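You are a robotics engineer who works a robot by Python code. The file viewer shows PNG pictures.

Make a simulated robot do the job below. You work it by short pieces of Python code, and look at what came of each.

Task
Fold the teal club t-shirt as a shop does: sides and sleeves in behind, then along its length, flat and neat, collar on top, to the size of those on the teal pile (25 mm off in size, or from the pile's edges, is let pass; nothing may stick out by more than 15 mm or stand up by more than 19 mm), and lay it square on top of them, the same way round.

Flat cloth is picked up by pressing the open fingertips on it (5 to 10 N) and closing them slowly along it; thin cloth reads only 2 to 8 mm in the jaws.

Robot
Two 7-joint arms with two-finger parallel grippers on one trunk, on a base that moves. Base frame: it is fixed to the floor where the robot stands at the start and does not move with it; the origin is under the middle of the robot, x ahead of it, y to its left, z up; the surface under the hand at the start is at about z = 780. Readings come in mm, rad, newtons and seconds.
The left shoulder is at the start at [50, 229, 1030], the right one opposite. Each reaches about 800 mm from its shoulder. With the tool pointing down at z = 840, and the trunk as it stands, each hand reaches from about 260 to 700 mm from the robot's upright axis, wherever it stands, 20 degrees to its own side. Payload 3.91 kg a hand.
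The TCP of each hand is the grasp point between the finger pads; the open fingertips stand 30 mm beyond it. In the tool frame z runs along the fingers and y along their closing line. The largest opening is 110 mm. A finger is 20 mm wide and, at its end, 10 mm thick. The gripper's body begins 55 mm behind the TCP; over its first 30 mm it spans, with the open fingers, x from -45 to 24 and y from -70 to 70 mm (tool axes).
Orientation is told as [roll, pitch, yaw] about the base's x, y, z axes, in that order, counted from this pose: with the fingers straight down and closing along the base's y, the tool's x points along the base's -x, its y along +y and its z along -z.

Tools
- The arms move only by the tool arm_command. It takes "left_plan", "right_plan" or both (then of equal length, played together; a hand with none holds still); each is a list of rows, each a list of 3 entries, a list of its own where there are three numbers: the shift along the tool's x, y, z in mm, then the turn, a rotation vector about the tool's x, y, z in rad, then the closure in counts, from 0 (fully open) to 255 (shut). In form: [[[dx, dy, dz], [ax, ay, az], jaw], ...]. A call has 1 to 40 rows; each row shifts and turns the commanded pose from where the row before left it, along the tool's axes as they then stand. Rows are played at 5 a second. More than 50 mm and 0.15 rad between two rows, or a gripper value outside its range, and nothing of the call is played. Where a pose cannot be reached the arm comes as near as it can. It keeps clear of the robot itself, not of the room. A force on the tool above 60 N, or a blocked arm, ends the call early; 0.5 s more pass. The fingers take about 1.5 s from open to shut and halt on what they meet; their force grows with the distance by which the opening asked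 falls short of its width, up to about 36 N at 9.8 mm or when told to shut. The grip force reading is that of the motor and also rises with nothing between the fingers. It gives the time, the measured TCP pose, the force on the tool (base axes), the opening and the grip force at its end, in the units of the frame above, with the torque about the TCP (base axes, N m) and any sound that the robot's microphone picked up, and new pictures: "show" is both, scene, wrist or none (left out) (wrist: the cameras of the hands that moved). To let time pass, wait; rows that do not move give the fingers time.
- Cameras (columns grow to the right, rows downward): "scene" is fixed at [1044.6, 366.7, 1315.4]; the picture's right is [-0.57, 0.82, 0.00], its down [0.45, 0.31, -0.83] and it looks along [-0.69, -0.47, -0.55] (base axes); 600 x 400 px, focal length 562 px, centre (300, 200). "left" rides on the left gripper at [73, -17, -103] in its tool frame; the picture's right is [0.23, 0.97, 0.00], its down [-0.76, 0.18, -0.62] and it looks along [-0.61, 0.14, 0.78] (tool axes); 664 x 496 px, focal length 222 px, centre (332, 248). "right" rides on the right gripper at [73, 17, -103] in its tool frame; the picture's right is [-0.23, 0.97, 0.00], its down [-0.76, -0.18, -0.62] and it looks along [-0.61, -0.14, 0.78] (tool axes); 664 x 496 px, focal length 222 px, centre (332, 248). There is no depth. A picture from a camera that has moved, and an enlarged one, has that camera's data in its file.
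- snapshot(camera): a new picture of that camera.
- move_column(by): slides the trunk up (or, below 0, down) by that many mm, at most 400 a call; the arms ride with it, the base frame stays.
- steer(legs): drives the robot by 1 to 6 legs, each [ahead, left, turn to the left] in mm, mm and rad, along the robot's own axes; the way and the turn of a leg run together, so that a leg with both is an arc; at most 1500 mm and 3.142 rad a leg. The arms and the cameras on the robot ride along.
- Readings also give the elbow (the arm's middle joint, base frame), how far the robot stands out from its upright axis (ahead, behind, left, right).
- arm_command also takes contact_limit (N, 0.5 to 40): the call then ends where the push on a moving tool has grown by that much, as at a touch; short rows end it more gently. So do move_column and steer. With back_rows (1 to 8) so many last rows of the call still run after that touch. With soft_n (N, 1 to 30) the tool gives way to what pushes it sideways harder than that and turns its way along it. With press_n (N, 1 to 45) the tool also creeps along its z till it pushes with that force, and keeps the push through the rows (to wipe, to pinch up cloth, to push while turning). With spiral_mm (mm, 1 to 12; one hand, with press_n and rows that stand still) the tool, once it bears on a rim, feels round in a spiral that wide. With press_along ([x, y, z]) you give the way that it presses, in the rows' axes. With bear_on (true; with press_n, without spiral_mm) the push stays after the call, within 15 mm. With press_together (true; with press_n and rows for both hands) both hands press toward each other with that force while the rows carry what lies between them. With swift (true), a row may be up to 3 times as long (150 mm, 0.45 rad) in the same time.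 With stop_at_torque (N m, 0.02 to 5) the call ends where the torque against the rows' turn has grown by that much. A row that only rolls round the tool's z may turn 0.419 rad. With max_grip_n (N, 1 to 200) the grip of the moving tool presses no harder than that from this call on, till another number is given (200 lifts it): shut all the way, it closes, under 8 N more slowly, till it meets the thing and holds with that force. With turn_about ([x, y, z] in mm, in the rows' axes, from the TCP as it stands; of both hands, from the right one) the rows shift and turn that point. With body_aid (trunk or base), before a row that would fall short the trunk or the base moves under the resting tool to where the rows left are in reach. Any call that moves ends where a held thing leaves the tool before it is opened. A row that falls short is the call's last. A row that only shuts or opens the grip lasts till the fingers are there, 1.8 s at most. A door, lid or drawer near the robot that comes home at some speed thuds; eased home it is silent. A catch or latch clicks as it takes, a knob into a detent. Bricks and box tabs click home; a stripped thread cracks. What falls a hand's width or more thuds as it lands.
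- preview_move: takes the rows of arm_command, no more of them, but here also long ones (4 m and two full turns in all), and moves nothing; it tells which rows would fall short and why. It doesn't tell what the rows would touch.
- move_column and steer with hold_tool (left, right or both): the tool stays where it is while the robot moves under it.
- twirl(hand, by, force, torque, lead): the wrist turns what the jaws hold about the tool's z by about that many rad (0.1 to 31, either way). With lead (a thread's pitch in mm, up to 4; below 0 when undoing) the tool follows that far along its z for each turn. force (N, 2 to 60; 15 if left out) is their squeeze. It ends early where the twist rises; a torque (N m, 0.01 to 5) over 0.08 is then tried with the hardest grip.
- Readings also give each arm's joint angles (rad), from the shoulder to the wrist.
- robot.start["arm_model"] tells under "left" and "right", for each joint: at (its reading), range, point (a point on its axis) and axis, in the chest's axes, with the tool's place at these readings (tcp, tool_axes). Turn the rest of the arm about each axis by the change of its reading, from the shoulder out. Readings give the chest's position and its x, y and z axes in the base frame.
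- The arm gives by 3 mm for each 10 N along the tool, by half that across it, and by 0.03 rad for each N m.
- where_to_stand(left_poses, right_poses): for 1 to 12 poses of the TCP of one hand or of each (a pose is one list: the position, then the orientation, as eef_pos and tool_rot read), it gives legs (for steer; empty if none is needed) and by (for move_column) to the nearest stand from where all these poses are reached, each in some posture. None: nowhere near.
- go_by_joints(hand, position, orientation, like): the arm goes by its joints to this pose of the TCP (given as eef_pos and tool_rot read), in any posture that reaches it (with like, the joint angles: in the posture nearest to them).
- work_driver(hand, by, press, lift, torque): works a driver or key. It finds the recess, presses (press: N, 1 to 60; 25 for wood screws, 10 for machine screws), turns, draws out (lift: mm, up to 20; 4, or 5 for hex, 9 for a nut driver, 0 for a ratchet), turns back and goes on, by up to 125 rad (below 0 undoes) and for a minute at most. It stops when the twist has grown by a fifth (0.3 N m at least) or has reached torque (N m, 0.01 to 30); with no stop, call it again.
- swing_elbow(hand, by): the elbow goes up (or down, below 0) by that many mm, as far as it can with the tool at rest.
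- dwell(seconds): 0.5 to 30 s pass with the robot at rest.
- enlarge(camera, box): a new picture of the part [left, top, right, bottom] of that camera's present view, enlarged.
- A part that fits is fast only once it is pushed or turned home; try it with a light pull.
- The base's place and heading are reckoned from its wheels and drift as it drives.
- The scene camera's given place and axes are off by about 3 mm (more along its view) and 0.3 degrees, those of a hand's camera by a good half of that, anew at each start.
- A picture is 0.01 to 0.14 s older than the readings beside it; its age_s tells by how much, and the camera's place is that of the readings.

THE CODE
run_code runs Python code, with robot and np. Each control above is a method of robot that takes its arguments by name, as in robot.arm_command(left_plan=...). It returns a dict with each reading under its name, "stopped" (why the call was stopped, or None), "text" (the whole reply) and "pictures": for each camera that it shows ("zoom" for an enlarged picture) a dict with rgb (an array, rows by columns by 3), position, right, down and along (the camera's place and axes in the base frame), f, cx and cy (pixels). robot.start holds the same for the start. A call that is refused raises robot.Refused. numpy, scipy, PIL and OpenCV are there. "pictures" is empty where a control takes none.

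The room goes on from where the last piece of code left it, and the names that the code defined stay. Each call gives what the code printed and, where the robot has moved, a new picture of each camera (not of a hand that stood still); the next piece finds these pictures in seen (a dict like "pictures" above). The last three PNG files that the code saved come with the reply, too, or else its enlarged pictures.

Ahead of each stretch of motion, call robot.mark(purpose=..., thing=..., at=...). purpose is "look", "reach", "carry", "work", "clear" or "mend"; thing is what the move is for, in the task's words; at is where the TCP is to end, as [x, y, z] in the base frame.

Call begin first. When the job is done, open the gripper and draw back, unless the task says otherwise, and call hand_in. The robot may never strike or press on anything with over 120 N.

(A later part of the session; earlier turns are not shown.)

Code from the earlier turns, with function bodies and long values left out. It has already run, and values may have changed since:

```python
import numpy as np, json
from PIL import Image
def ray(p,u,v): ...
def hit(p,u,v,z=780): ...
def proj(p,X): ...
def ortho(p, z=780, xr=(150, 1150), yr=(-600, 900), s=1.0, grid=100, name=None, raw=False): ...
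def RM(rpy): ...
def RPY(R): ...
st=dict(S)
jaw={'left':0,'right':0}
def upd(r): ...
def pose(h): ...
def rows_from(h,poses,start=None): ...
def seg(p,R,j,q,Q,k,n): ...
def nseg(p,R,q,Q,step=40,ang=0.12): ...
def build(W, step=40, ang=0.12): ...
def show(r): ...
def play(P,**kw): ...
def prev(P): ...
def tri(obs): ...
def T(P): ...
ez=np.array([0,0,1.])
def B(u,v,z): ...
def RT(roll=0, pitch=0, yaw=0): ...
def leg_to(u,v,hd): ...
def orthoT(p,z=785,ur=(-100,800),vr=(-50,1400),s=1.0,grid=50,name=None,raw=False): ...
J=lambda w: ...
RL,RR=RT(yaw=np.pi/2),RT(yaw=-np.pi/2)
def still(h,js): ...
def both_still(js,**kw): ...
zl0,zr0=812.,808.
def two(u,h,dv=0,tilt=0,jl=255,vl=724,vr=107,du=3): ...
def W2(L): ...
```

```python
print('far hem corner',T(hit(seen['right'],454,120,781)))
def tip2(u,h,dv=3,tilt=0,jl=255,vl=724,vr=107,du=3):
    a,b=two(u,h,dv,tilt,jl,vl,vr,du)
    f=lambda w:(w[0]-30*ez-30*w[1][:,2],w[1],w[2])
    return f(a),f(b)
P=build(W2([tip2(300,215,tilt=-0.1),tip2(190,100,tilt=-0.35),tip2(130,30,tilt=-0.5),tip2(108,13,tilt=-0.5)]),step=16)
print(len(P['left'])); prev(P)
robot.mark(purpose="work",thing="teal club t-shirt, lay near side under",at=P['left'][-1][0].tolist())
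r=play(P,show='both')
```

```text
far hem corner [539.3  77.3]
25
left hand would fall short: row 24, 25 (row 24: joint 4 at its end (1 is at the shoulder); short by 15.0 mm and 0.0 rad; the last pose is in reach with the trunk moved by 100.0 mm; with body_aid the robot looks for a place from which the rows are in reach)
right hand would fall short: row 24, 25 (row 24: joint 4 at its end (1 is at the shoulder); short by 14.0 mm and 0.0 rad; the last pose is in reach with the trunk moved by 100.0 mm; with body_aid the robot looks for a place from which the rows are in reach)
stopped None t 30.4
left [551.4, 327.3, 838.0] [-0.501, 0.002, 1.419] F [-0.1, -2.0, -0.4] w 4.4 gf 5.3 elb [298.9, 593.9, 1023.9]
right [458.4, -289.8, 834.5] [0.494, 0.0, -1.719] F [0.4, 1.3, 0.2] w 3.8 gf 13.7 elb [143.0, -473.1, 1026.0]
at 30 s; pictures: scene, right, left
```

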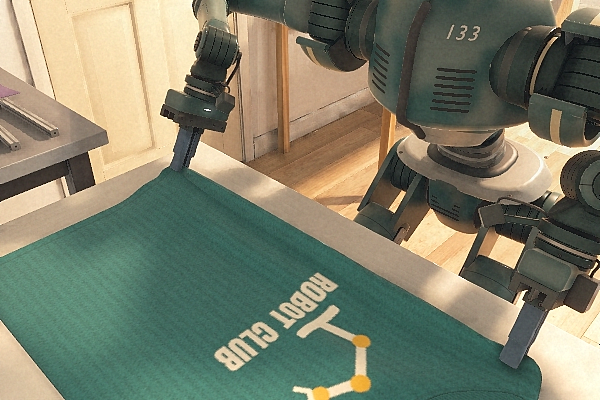

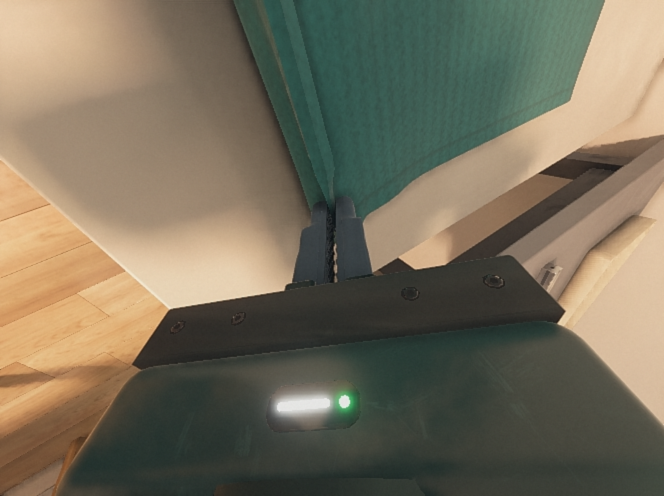

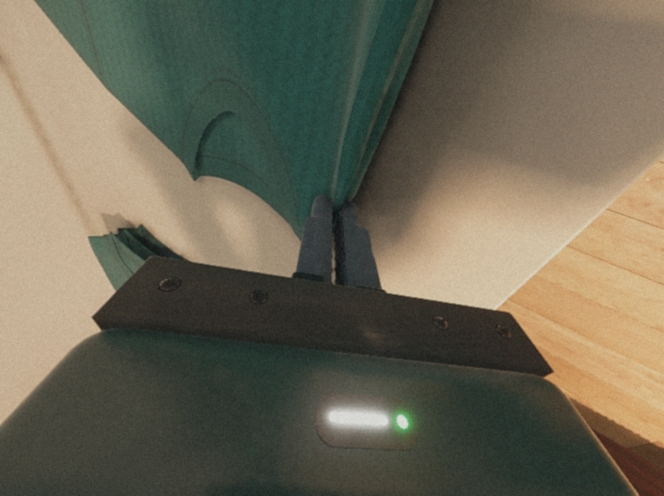

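```python
def tips():
    for h in('left','right'):
        p,R=pose(h); t=p+30*R[:,2]; print(h,'tip',T(t),round(t[2],1))
tips()
def zoom(cam,box,name,k=2):
    z=robot.enlarge(camera=cam,box=box)['pictures']['zoom']
    Image.fromarray(z['rgb']).resize((int(z['rgb'].shape[1]*k),int(z['rgb'].shape[0]*k)),Image.LANCZOS).save(name); return z
zoom('scene',[60,110,300,270],'a.png'); zoom('right',[200,40,480,250],'b.png'); 
orthoT(seen['scene'],z=783,ur=(0,600),vr=(-50,850),s=1.4,name='oS.png')
P=build(W2([tip2(112,9,tilt=-0.3)]),step=12); prev(P)
```

```text
left tip [131.  727.8] 811.7
right tip [132.7 103.9] 808.1
every row is in reach
at 30 s; pictures: scene, a.png, b.png, oS.png
```

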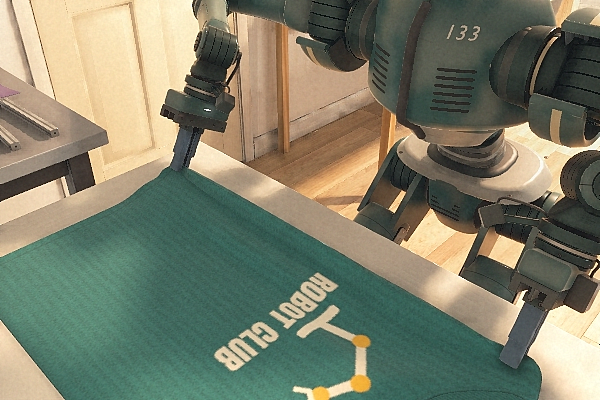

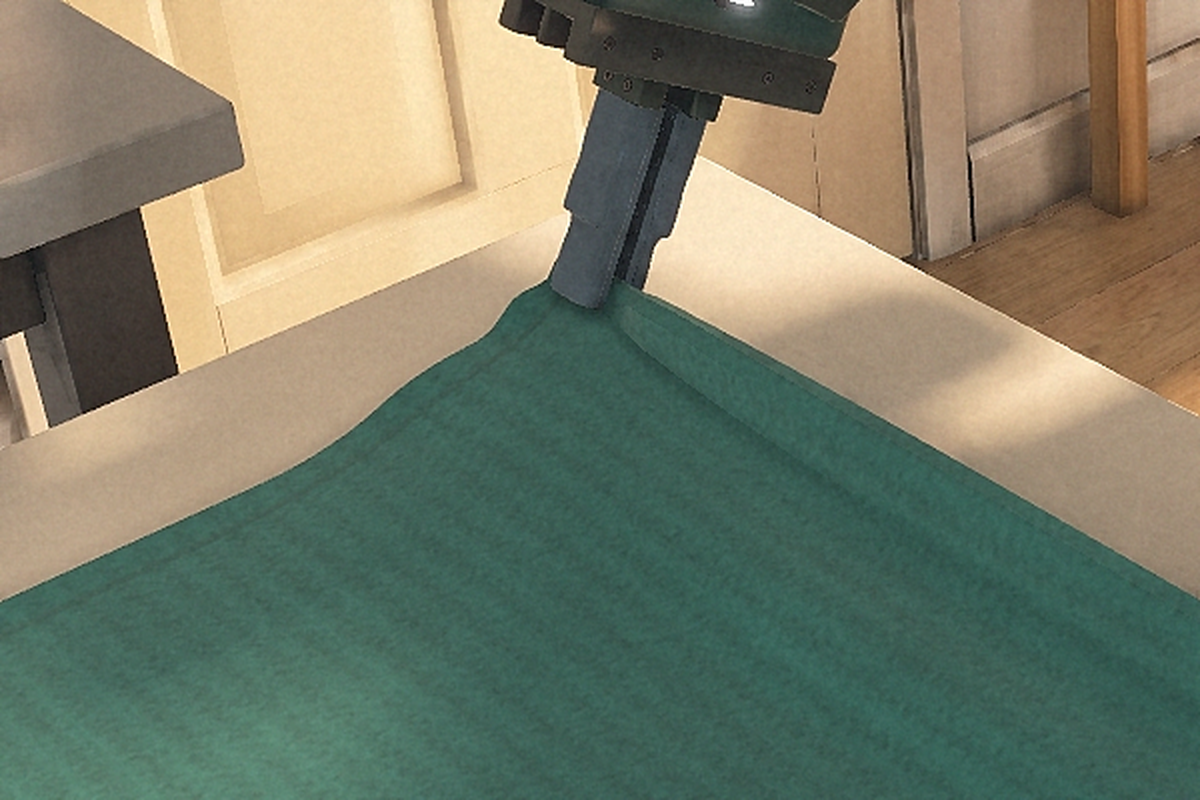

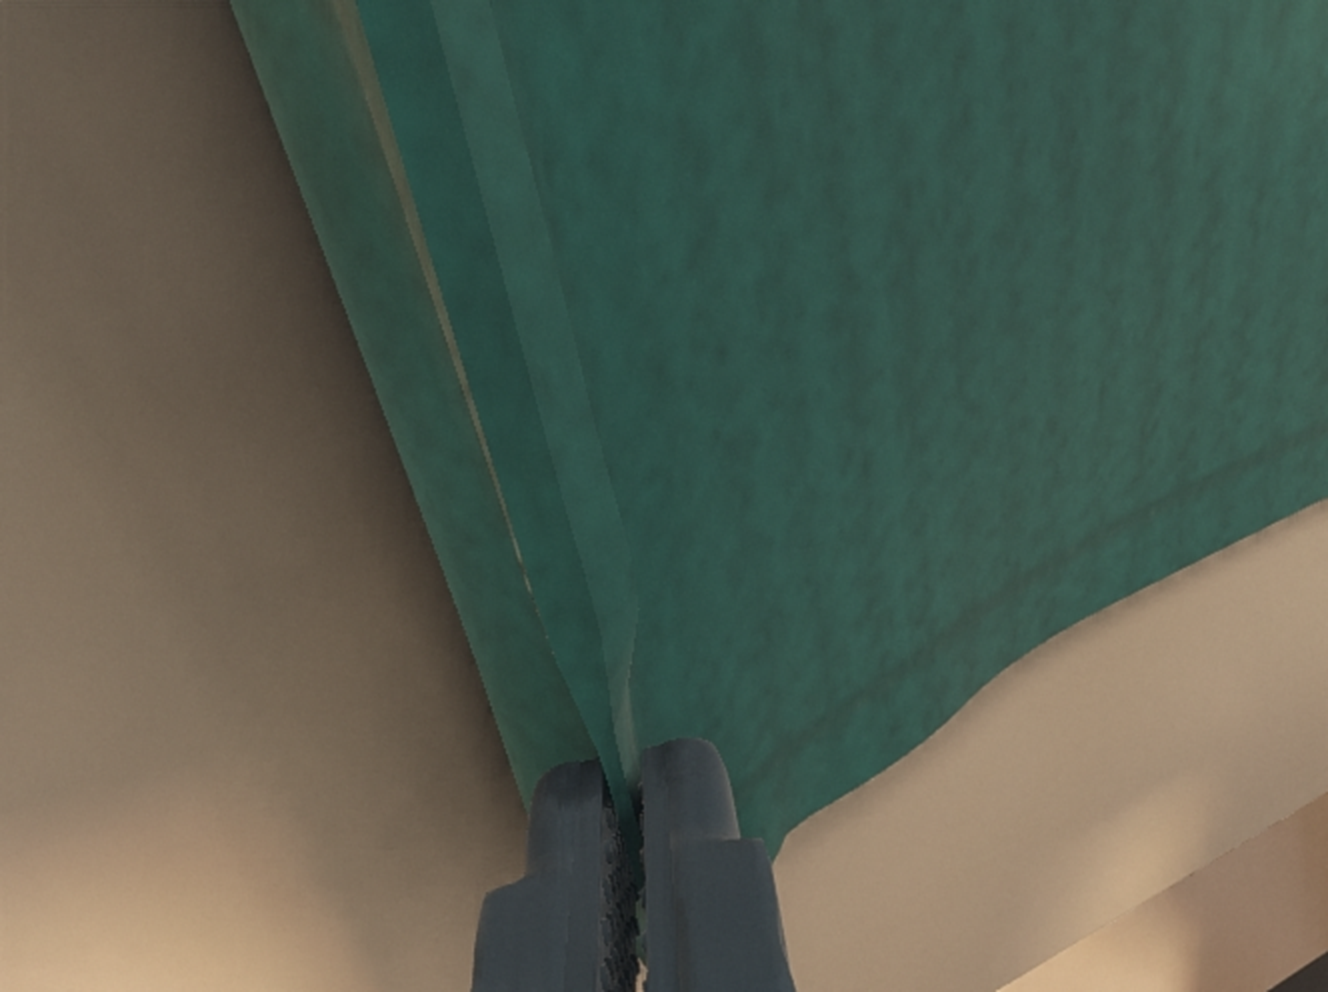

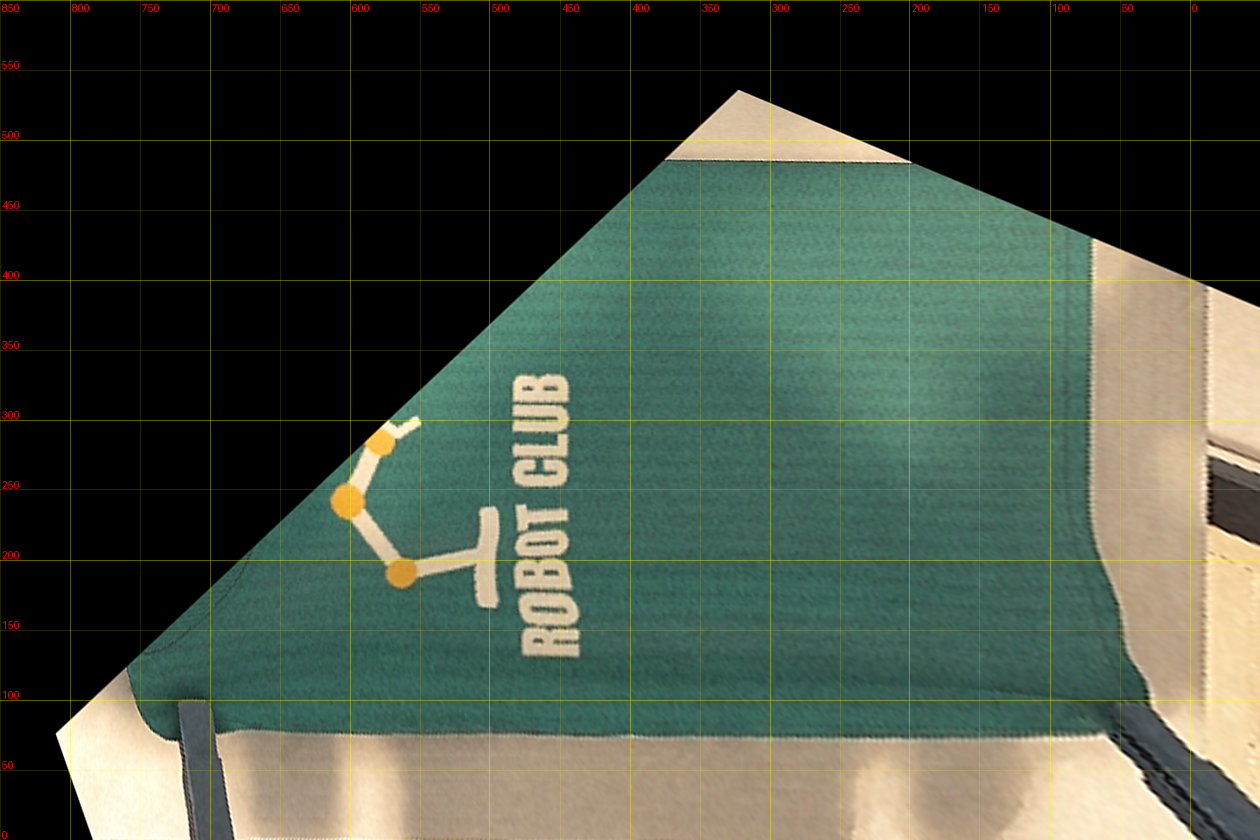

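```python
def safe(P):
    t=robot.preview_move(**{h+'_plan':rows_from(h,P[h]) for h in P})['text']; print(t); return t.startswith('every row')
P=build(W2([tip2(105,22,tilt=-0.3),tip2(90,9,tilt=-0.22)]),step=10)
if safe(P):
    robot.mark(purpose="work",thing="teal club t-shirt, lay near side under",at=P['left'][-1][0].tolist())
    r=play(P,show='both'); tips()
    zoom('right',[200,40,480,250],'b.png',1.5); zoom('left',[200,40,480,250],'c.png',1.5)
```

```text
every row is in reach
stopped None t 31.9
left [518.7, 331.4, 820.6] [-0.22, 0.0, 1.419] F [0.0, -1.6, 0.1] w 4.6 gf 5.8 elb [317.2, 589.8, 1033.0]
right [426.7, -284.5, 816.8] [0.222, -0.002, -1.726] F [0.5, 1.0, 0.6] w 3.8 gf 13.9 elb [160.1, -474.1, 1031.1]
left tip [ 90.2 727. ] 791.3
right tip [ 93.  104.2] 787.5
at 32 s; pictures: scene, right, left, b.png, c.png
```

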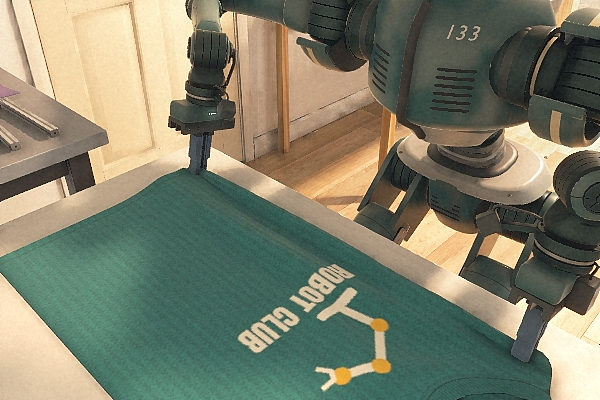

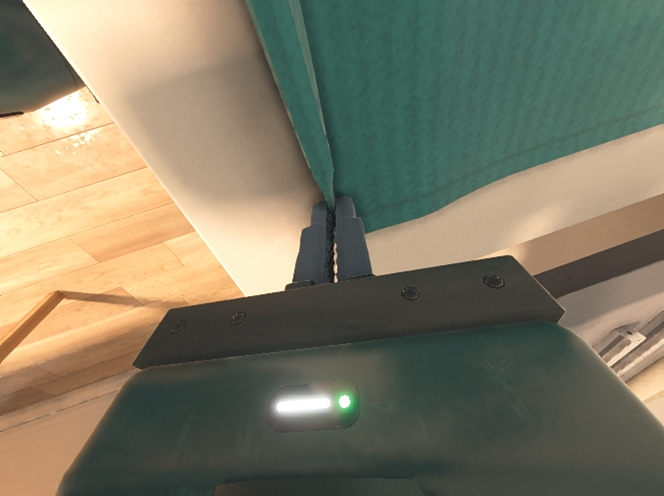

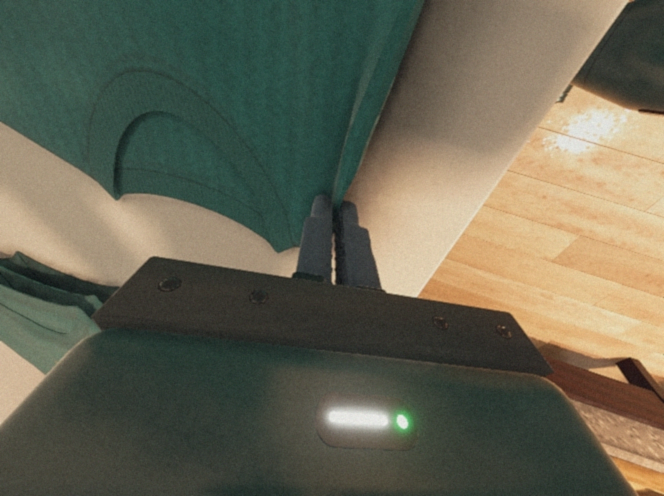

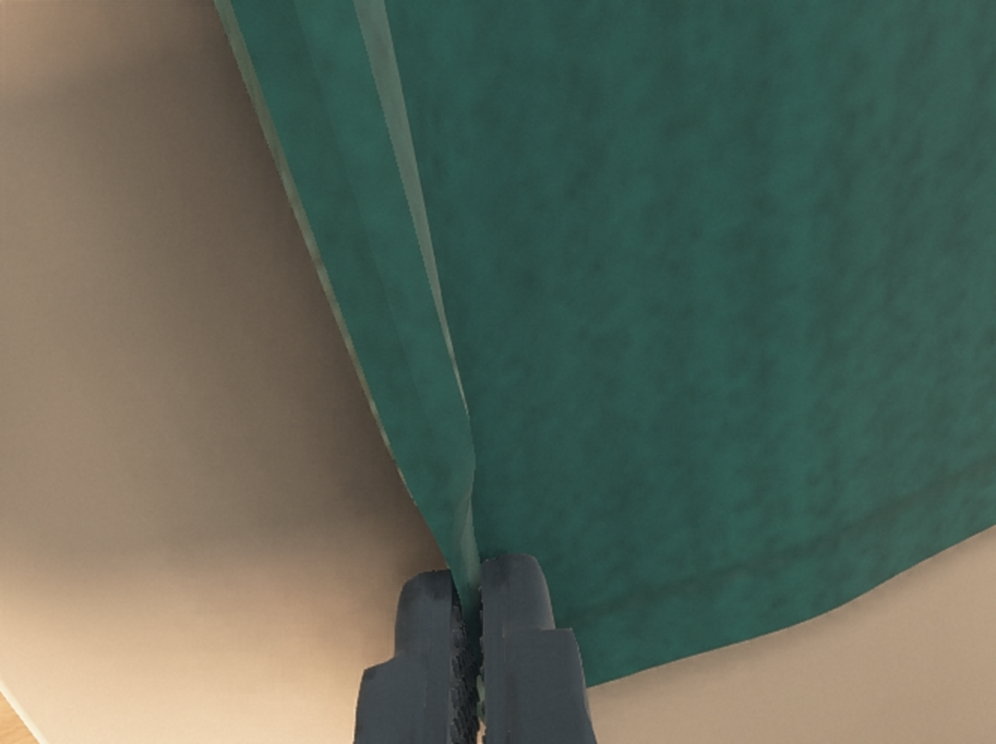

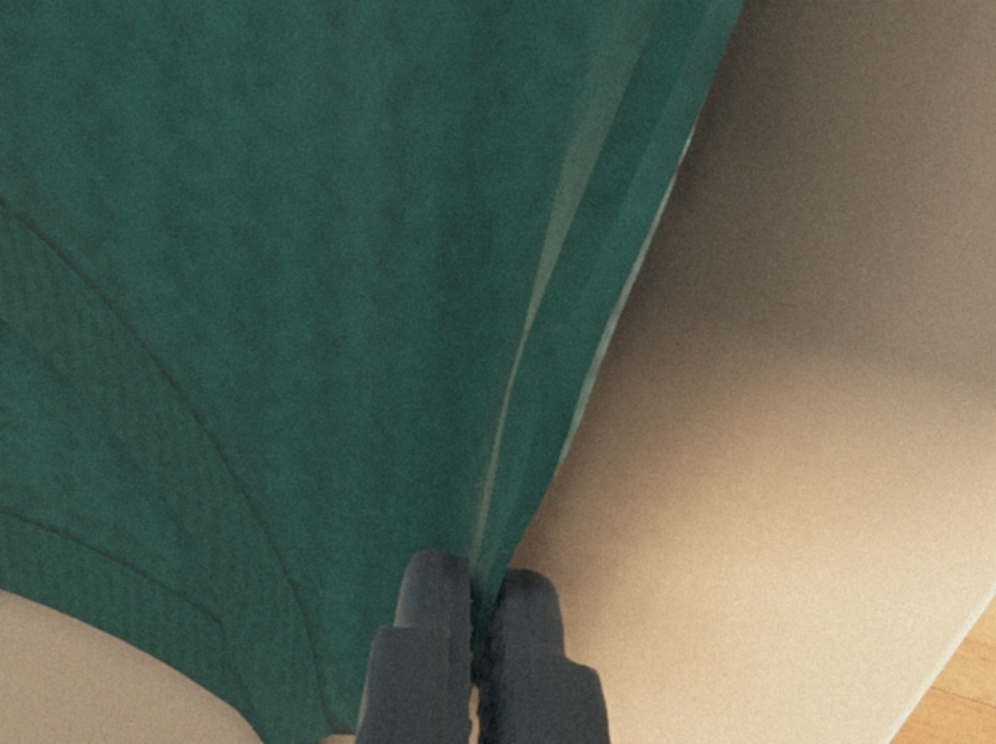

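```python
P=build(W2([tip2(82,10,tilt=-0.2,jl=J(20)),tip2(72,12,tilt=-0.17,jl=J(40)),tip2(66,22,tilt=-0.12,jl=J(50)),tip2(66,60,tilt=-0.05,jl=J(50))]),step=10)
P2=build(W2([tip2(66,60,tilt=-0.05,jl=J(50))]))
if safe(P):
    robot.mark(purpose="clear",thing="teal club t-shirt",at=P['left'][-1][0].tolist())
    r=play(P,show='both')
    orthoT(seen['scene'],z=783,ur=(0,600),vr=(-50,850),s=1.4,name='oS.png')
    zoom('scene',[0,130,600,400],'a.png',2)
```

```text
every row is in reach
stopped None t 34.0
left [499.3, 334.0, 872.7] [-0.05, -0.002, 1.419] F [0.3, -0.1, 0.0] w 50.2 gf 0.1 elb [327.0, 587.0, 1046.1]
right [407.7, -282.4, 868.1] [0.051, 0.004, -1.726] F [0.1, 0.3, 0.3] w 49.6 gf 0.1 elb [168.0, -474.1, 1040.1]
at 34 s; pictures: scene, right, left, oS.png, a.png
```

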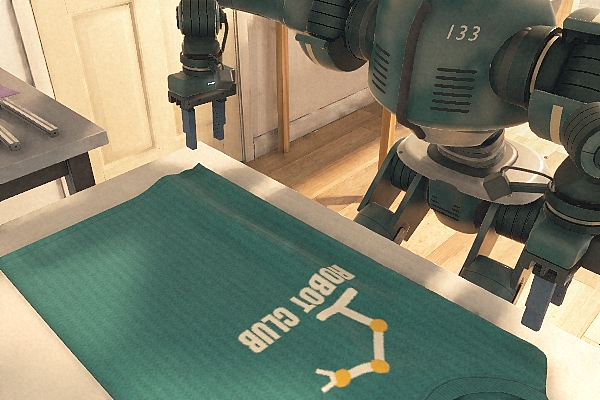

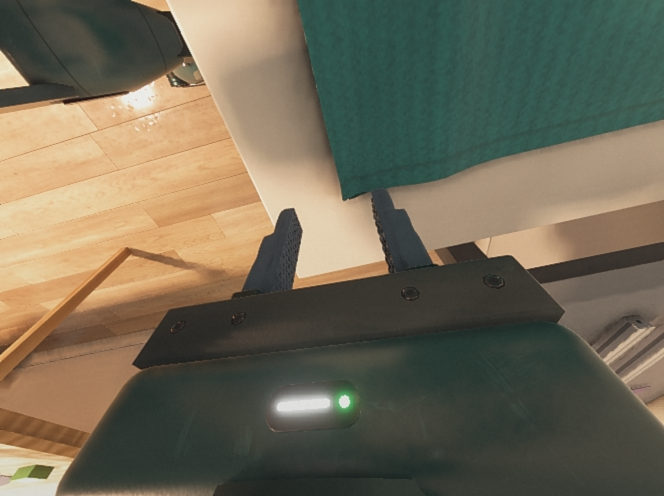

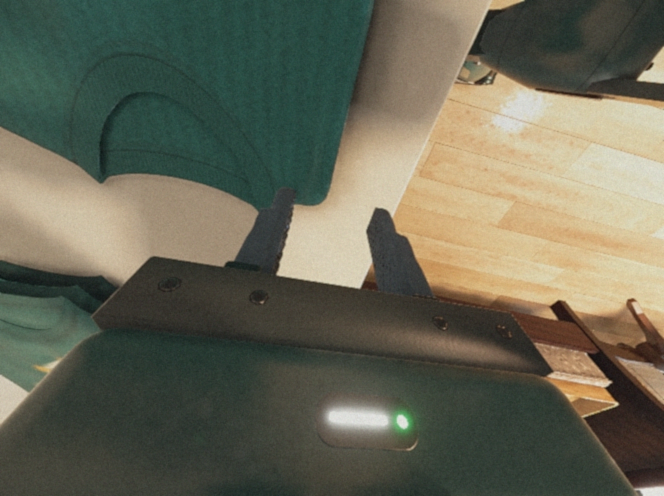

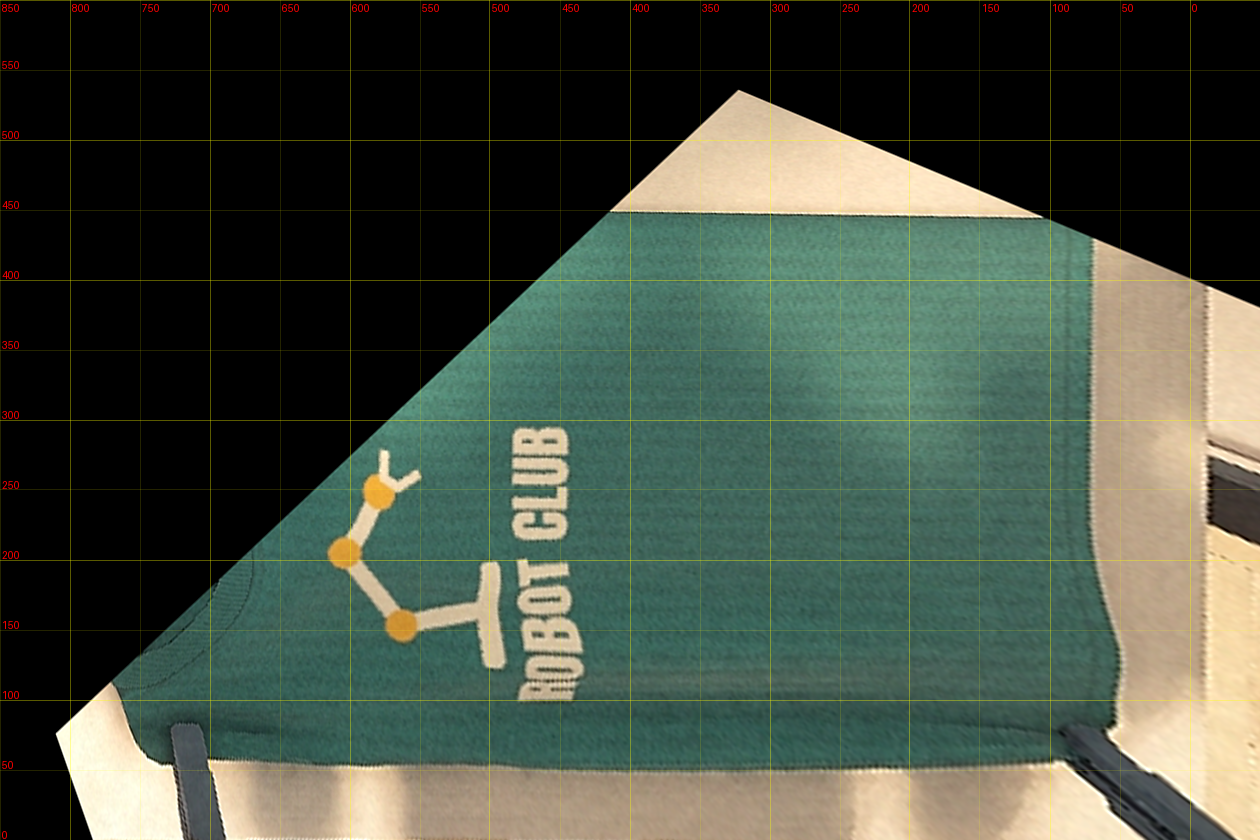

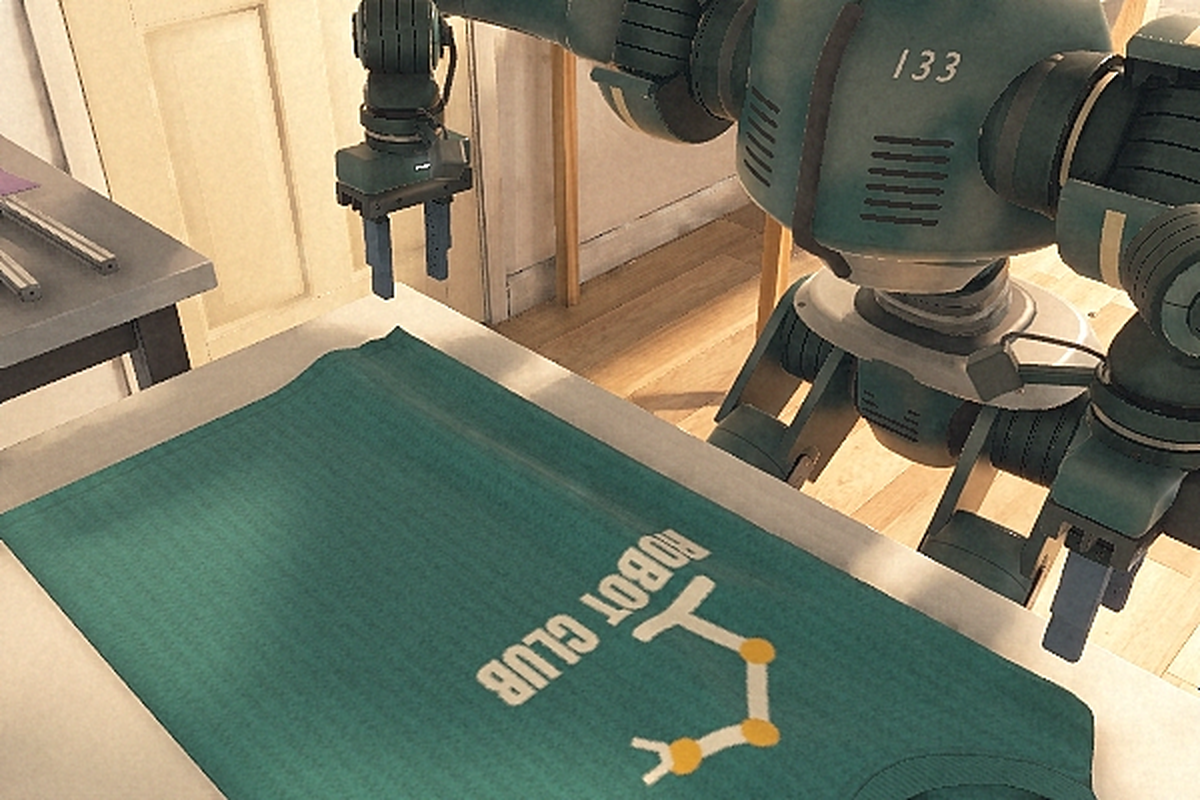

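```python
P=build(W2([two(200,80,0,0,J(50)),two(348,50,0,0,J(50))]),step=40)
if safe(P):
    robot.mark(purpose="reach",thing="teal club t-shirt, far fold line",at=B(348,724,812).tolist())
    r=play(P,show='both')
    orthoT(r['pictures']['left'],z=784,ur=(30,620),vr=(550,850),s=1.6,name='oL.png')
    orthoT(r['pictures']['right'],z=780,ur=(30,620),vr=(-20,280),s=1.6,name='oR.png')
```

```text
every row is in reach
stopped None t 36.1
left [779.5, 288.8, 861.1] [0.005, 0.002, 1.419] F [-0.1, 0.3, -0.3] w 50.2 gf 0.1 elb [515.1, 425.9, 1082.1]
right [688.7, -321.6, 856.9] [-0.007, 0.0, -1.723] F [-0.1, 0.4, 0.2] w 49.6 gf 0.1 elb [395.0, -377.8, 1062.0]
at 36 s; pictures: scene, right, left, oL.png, oR.png
```

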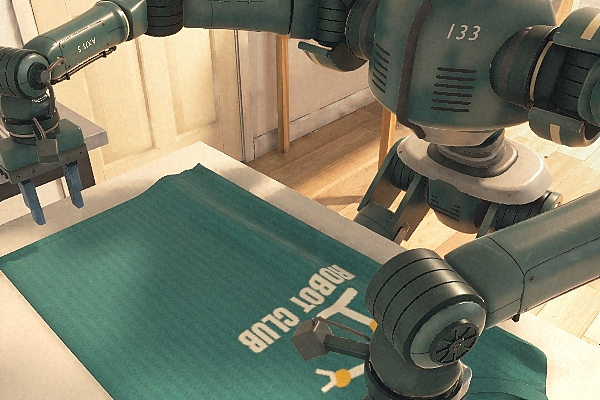

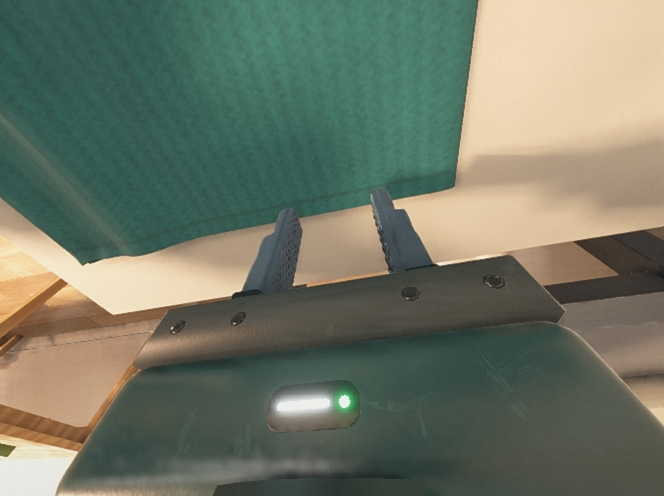

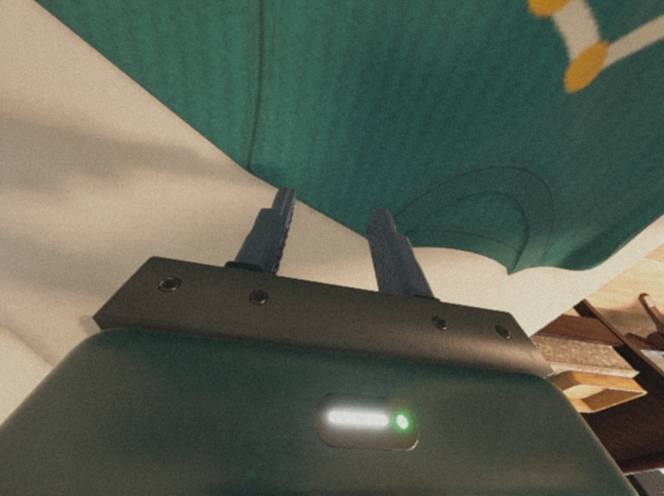

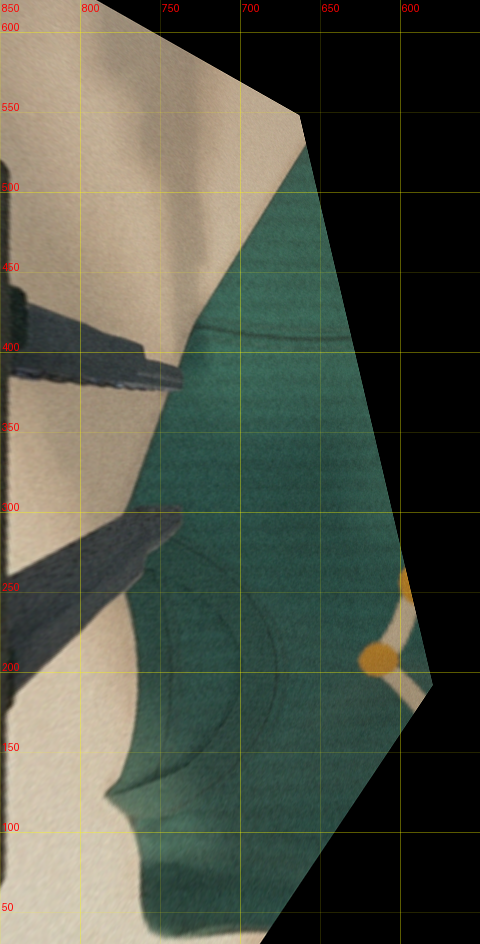

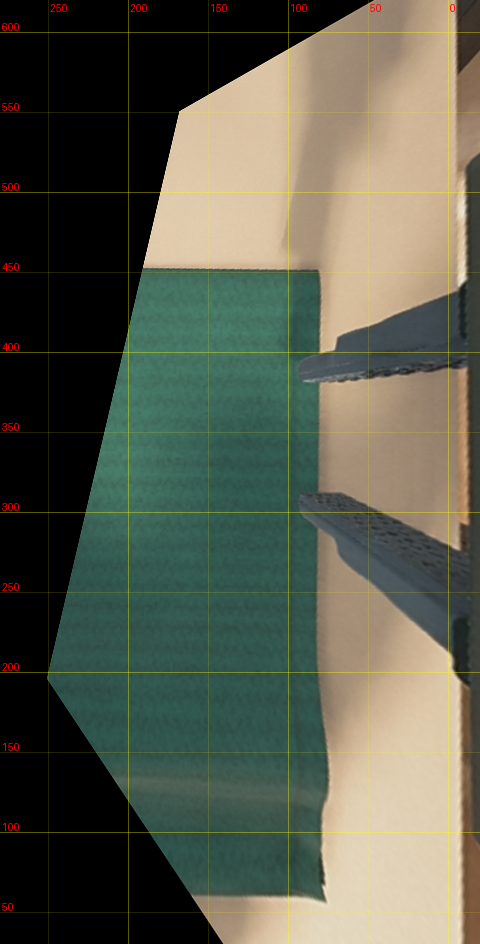

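```python
W={'left':[(B(346,724,818),RL,J(50))],'right':[(B(344,106,814),RR,J(50))]}
r=play(build(W,step=22))
r=both_still([J(50)]*5,press_n=7)
if min(st['left_wrist_force'][2],st['right_wrist_force'][2])<4: r=both_still([J(50)]*3,press_n=7)
if min(st['left_wrist_force'][2],st['right_wrist_force'][2])>4:
    robot.mark(purpose="work",thing="teal club t-shirt, pinch far fold line",at=st['left_eef_pos'])
    r=both_still([J(w) for w in(43,36,29,22,15,0)],press_n=7,show='both')
```

```text
stopped None t 37.8
left [778.0, 287.7, 818.1] [-0.002, 0.0, 1.421] F [-0.1, 0.3, -0.2] w 50.2 gf 0.1 elb [517.0, 428.0, 1062.8]
right [681.7, -321.8, 813.9] [0.003, -0.005, -1.721] F [0.1, 0.1, 0.3] w 49.6 gf 0.0 elb [391.0, -385.0, 1044.1]
stopped None t 39.0
left [777.8, 287.5, 812.8] [-0.003, 0.0, 1.419] F [-0.2, 0.9, 8.6] w 50.2 gf 0.6 elb [518.0, 426.9, 1060.0]
right [681.7, -321.5, 807.1] [0.003, -0.005, -1.721] F [0.1, -0.5, 6.2] w 49.6 gf 0.1 elb [391.9, -384.1, 1041.0]
stopped None t 51.0
left [778.0, 287.2, 812.8] [-0.002, 0.002, 1.422] F [-1.8, 0.0, 7.4] w 6.4 gf 4.4 elb [518.0, 426.1, 1058.9]
right [682.1, -321.2, 806.9] [0.003, 0.0, -1.717] F [-1.6, 0.6, 6.6] w 3.2 gf 35.8 elb [392.0, -384.1, 1040.0]
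at 51 s; pictures: scene, right, left
```

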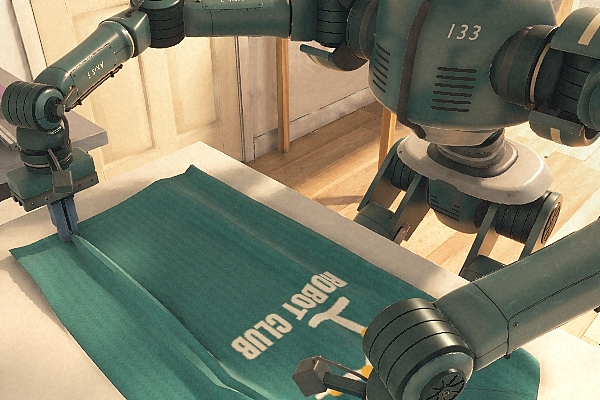

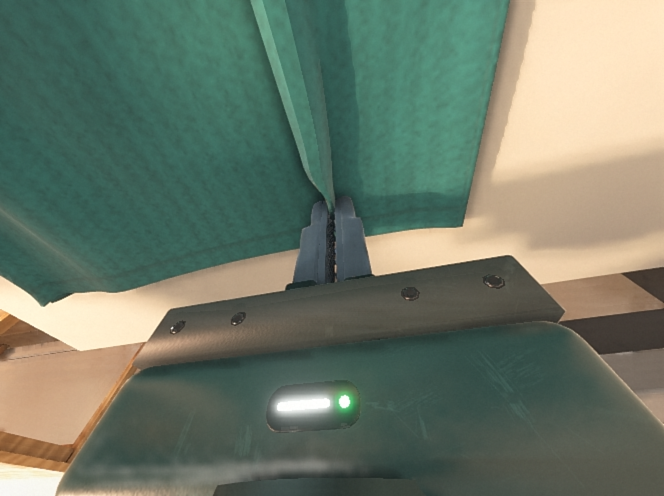

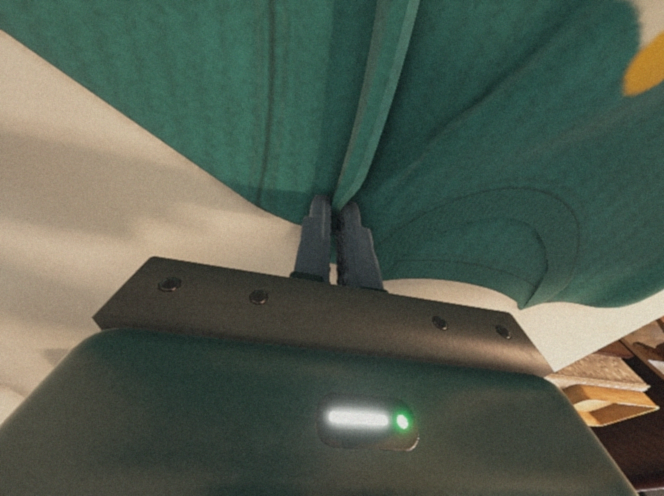

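```python
def t2(u,h,dv=3,tilt=0,jl=255): return tip2(u,h,dv,tilt,jl,vl=724,vr=106,du=-2)
P=build(W2([t2(338,35,1),t2(245,140,3),t2(135,250,4)]),step=18)
if safe(P):
    robot.mark(purpose="work",thing="teal club t-shirt, fold far side under",at=P['left'][-1][0].tolist())
    r=play(P,show='both'); tips()
    zoom('scene',[0,0,600,400],'a.png',2)
```

```text
every row is in reach
stopped None t 55.5
left [569.7, 325.6, 1056.7] [0.002, 0.004, 1.412] F [0.0, -1.5, -1.0] w 3.2 gf 36.3 elb [393.7, 540.0, 1131.1]
right [472.6, -292.0, 1052.3] [0.005, -0.001, -1.728] F [0.5, 1.9, -0.2] w 3.2 gf 36.2 elb [252.9, -451.9, 1112.9]
left tip [134.9 728.9] 1026.7
right tip [133.  103.8] 1022.3
at 56 s; pictures: scene, right, left, a.png
```

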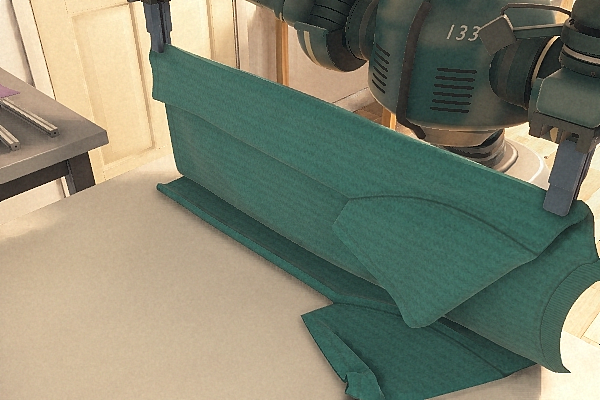

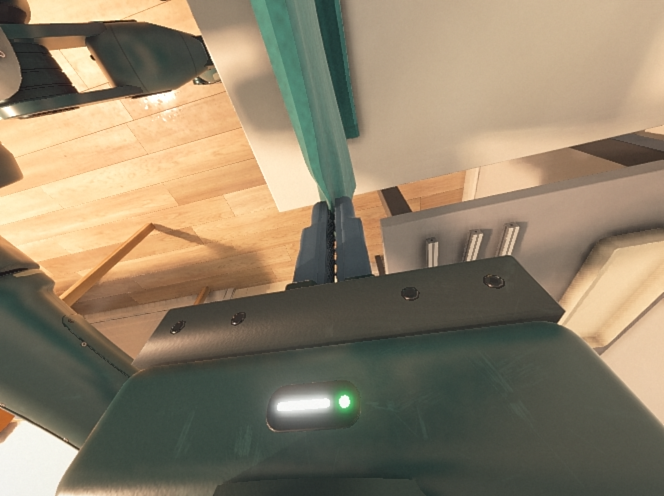

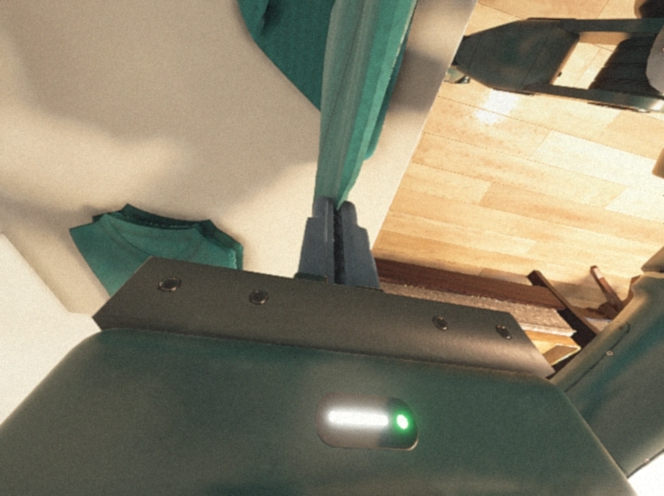

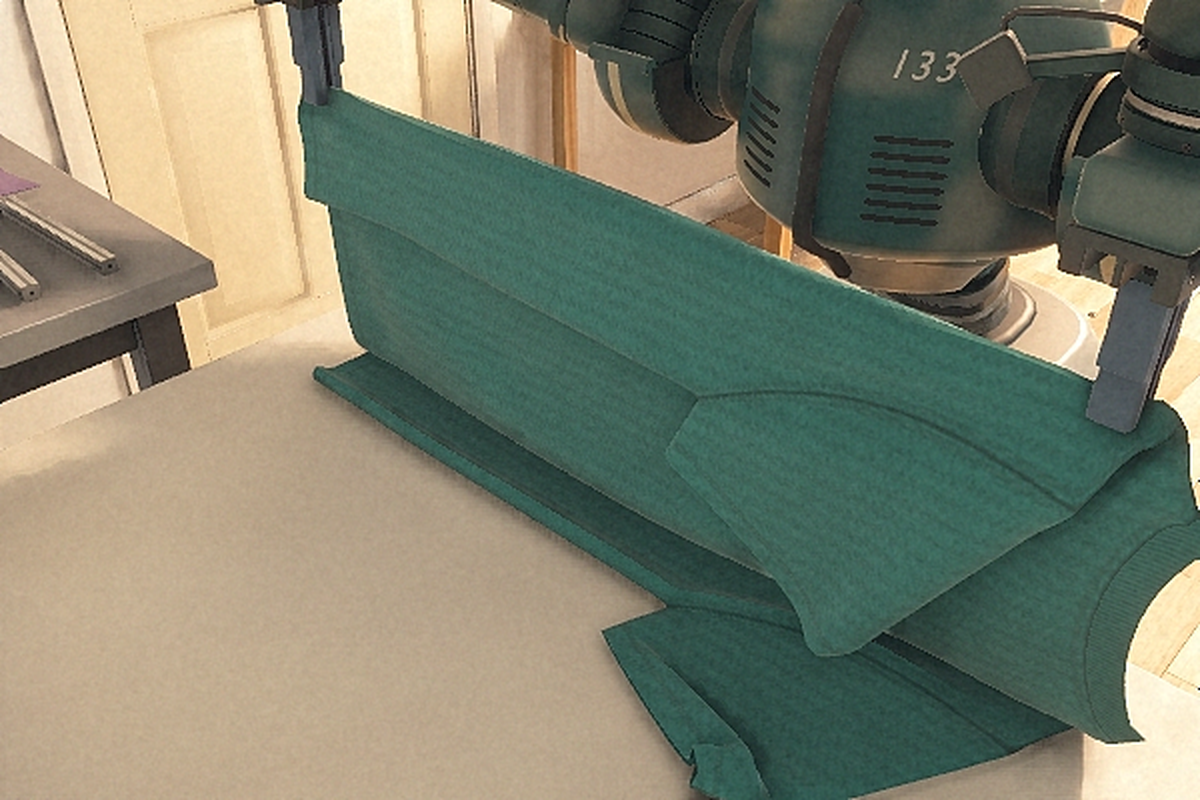

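```python
za=zoom('scene',[130,140,250,220],'a.png',2); zb=zoom('scene',[280,270,475,400],'b.png',2); zc=zoom('left',[180,0,430,187],'c.png',1.8)
```

```text
at 58 s; pictures: a.png, b.png, c.png
```

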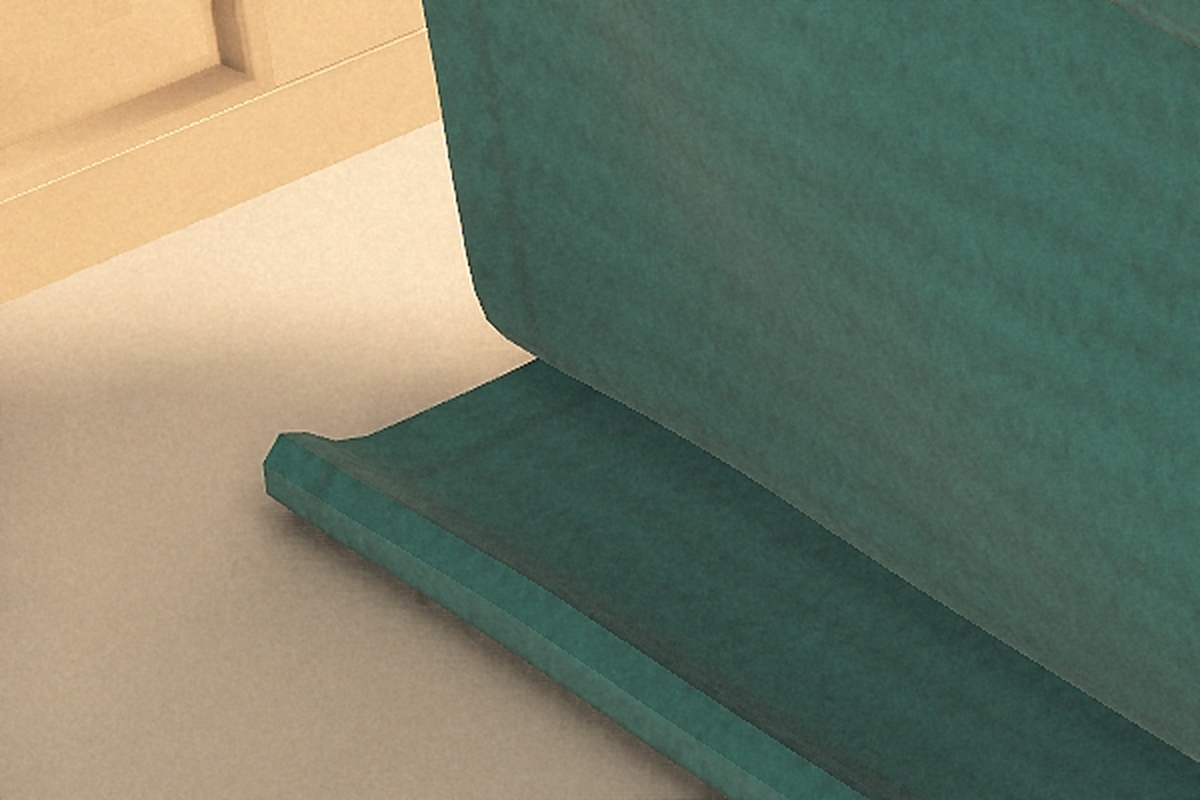

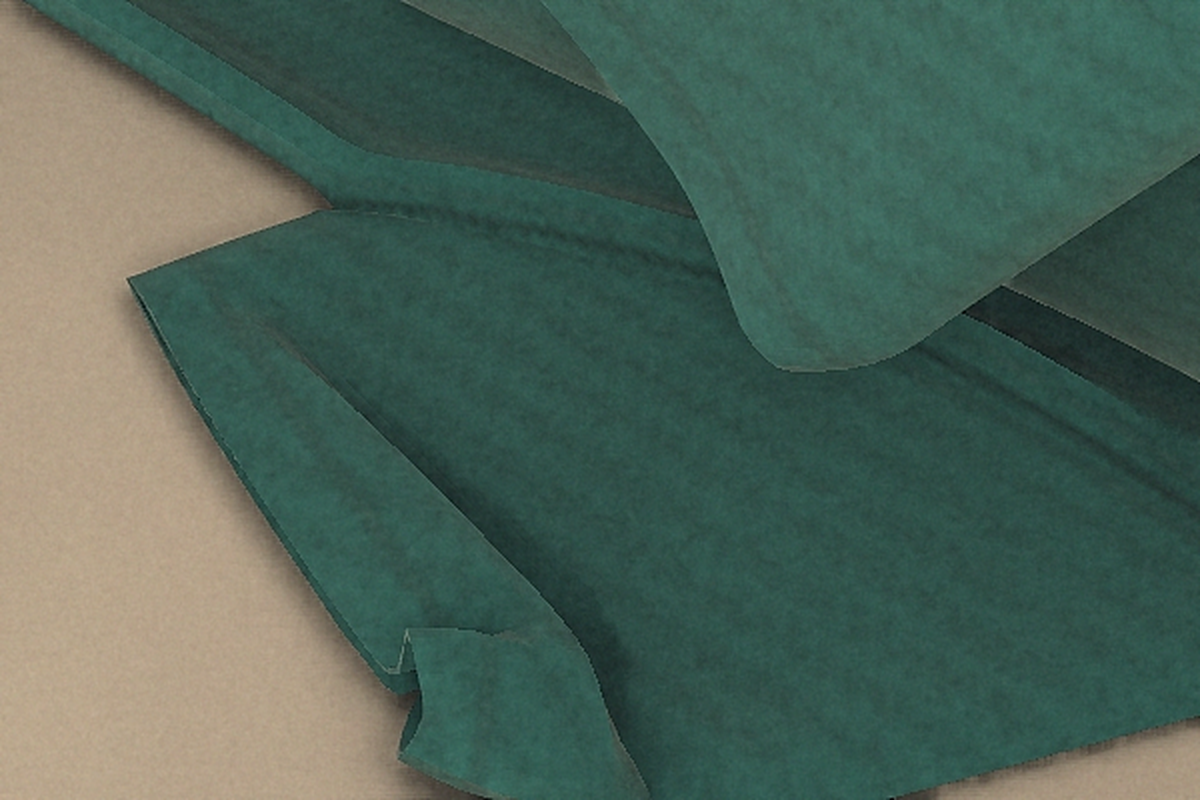

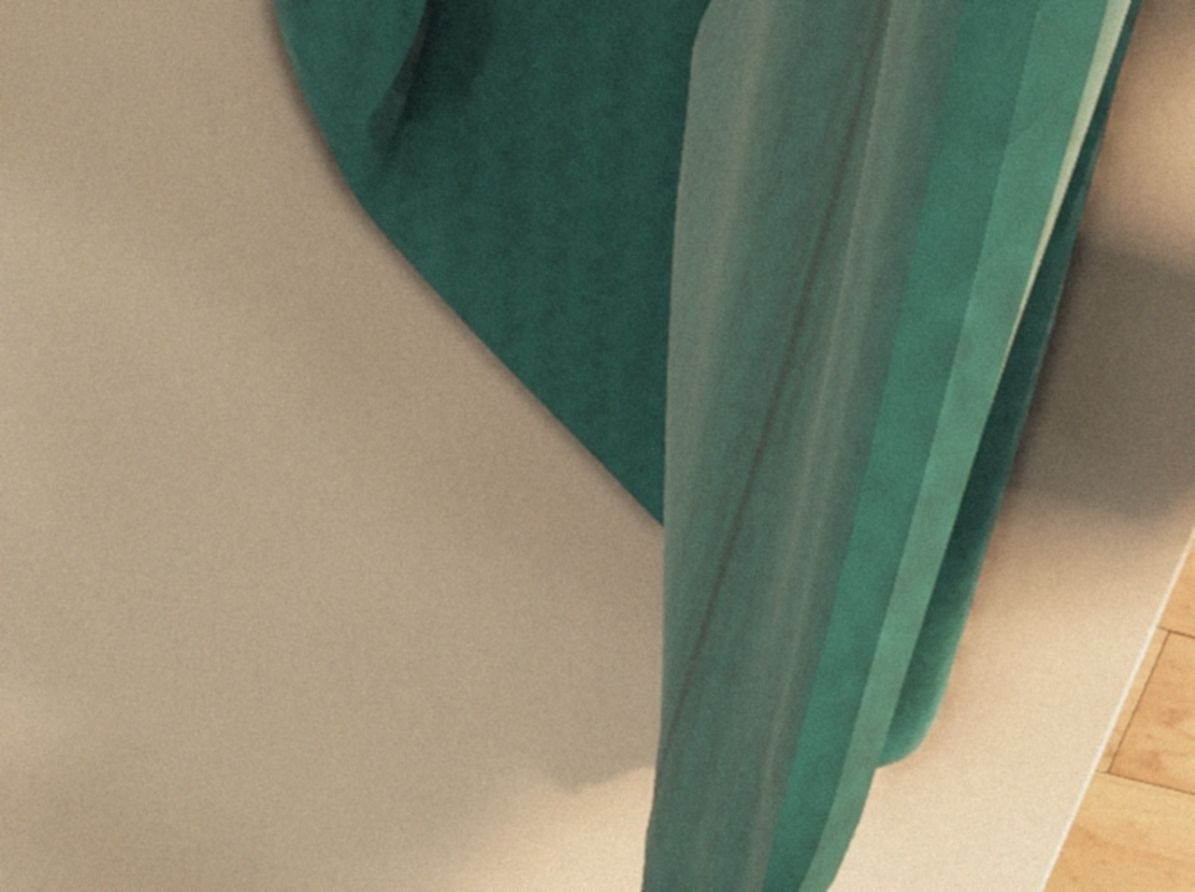

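```python
robot.mark(purpose="mend",thing="teal club t-shirt, curled near flap",at=(pose('left')[0]+[0,0,245]).tolist())
r=upd(robot.move_column(by=245)); show(r); tips(); print(st['chest position'],st['trunk travel left (down, up)'])
zoom('scene',[0,0,600,400],'a.png',2)
```

```text
stopped None t 61.4
left [569.3, 325.3, 1301.3] [-0.003, 0.0, 1.412] F [0.1, -1.5, -1.2] w 3.2 gf 36.3 elb [391.0, 540.0, 1379.0]
right [472.3, -292.3, 1296.4] [0.004, -0.001, -1.728] F [0.3, 2.0, -0.8] w 3.2 gf 36.2 elb [252.1, -451.9, 1359.1]
left tip [134.7 728.6] 1271.3
right tip [132.7 103.4] 1266.4
[157.8, 70.3, 1275.0] [-495.0, 8.0]
at 62 s; pictures: scene, right, left, a.png
```

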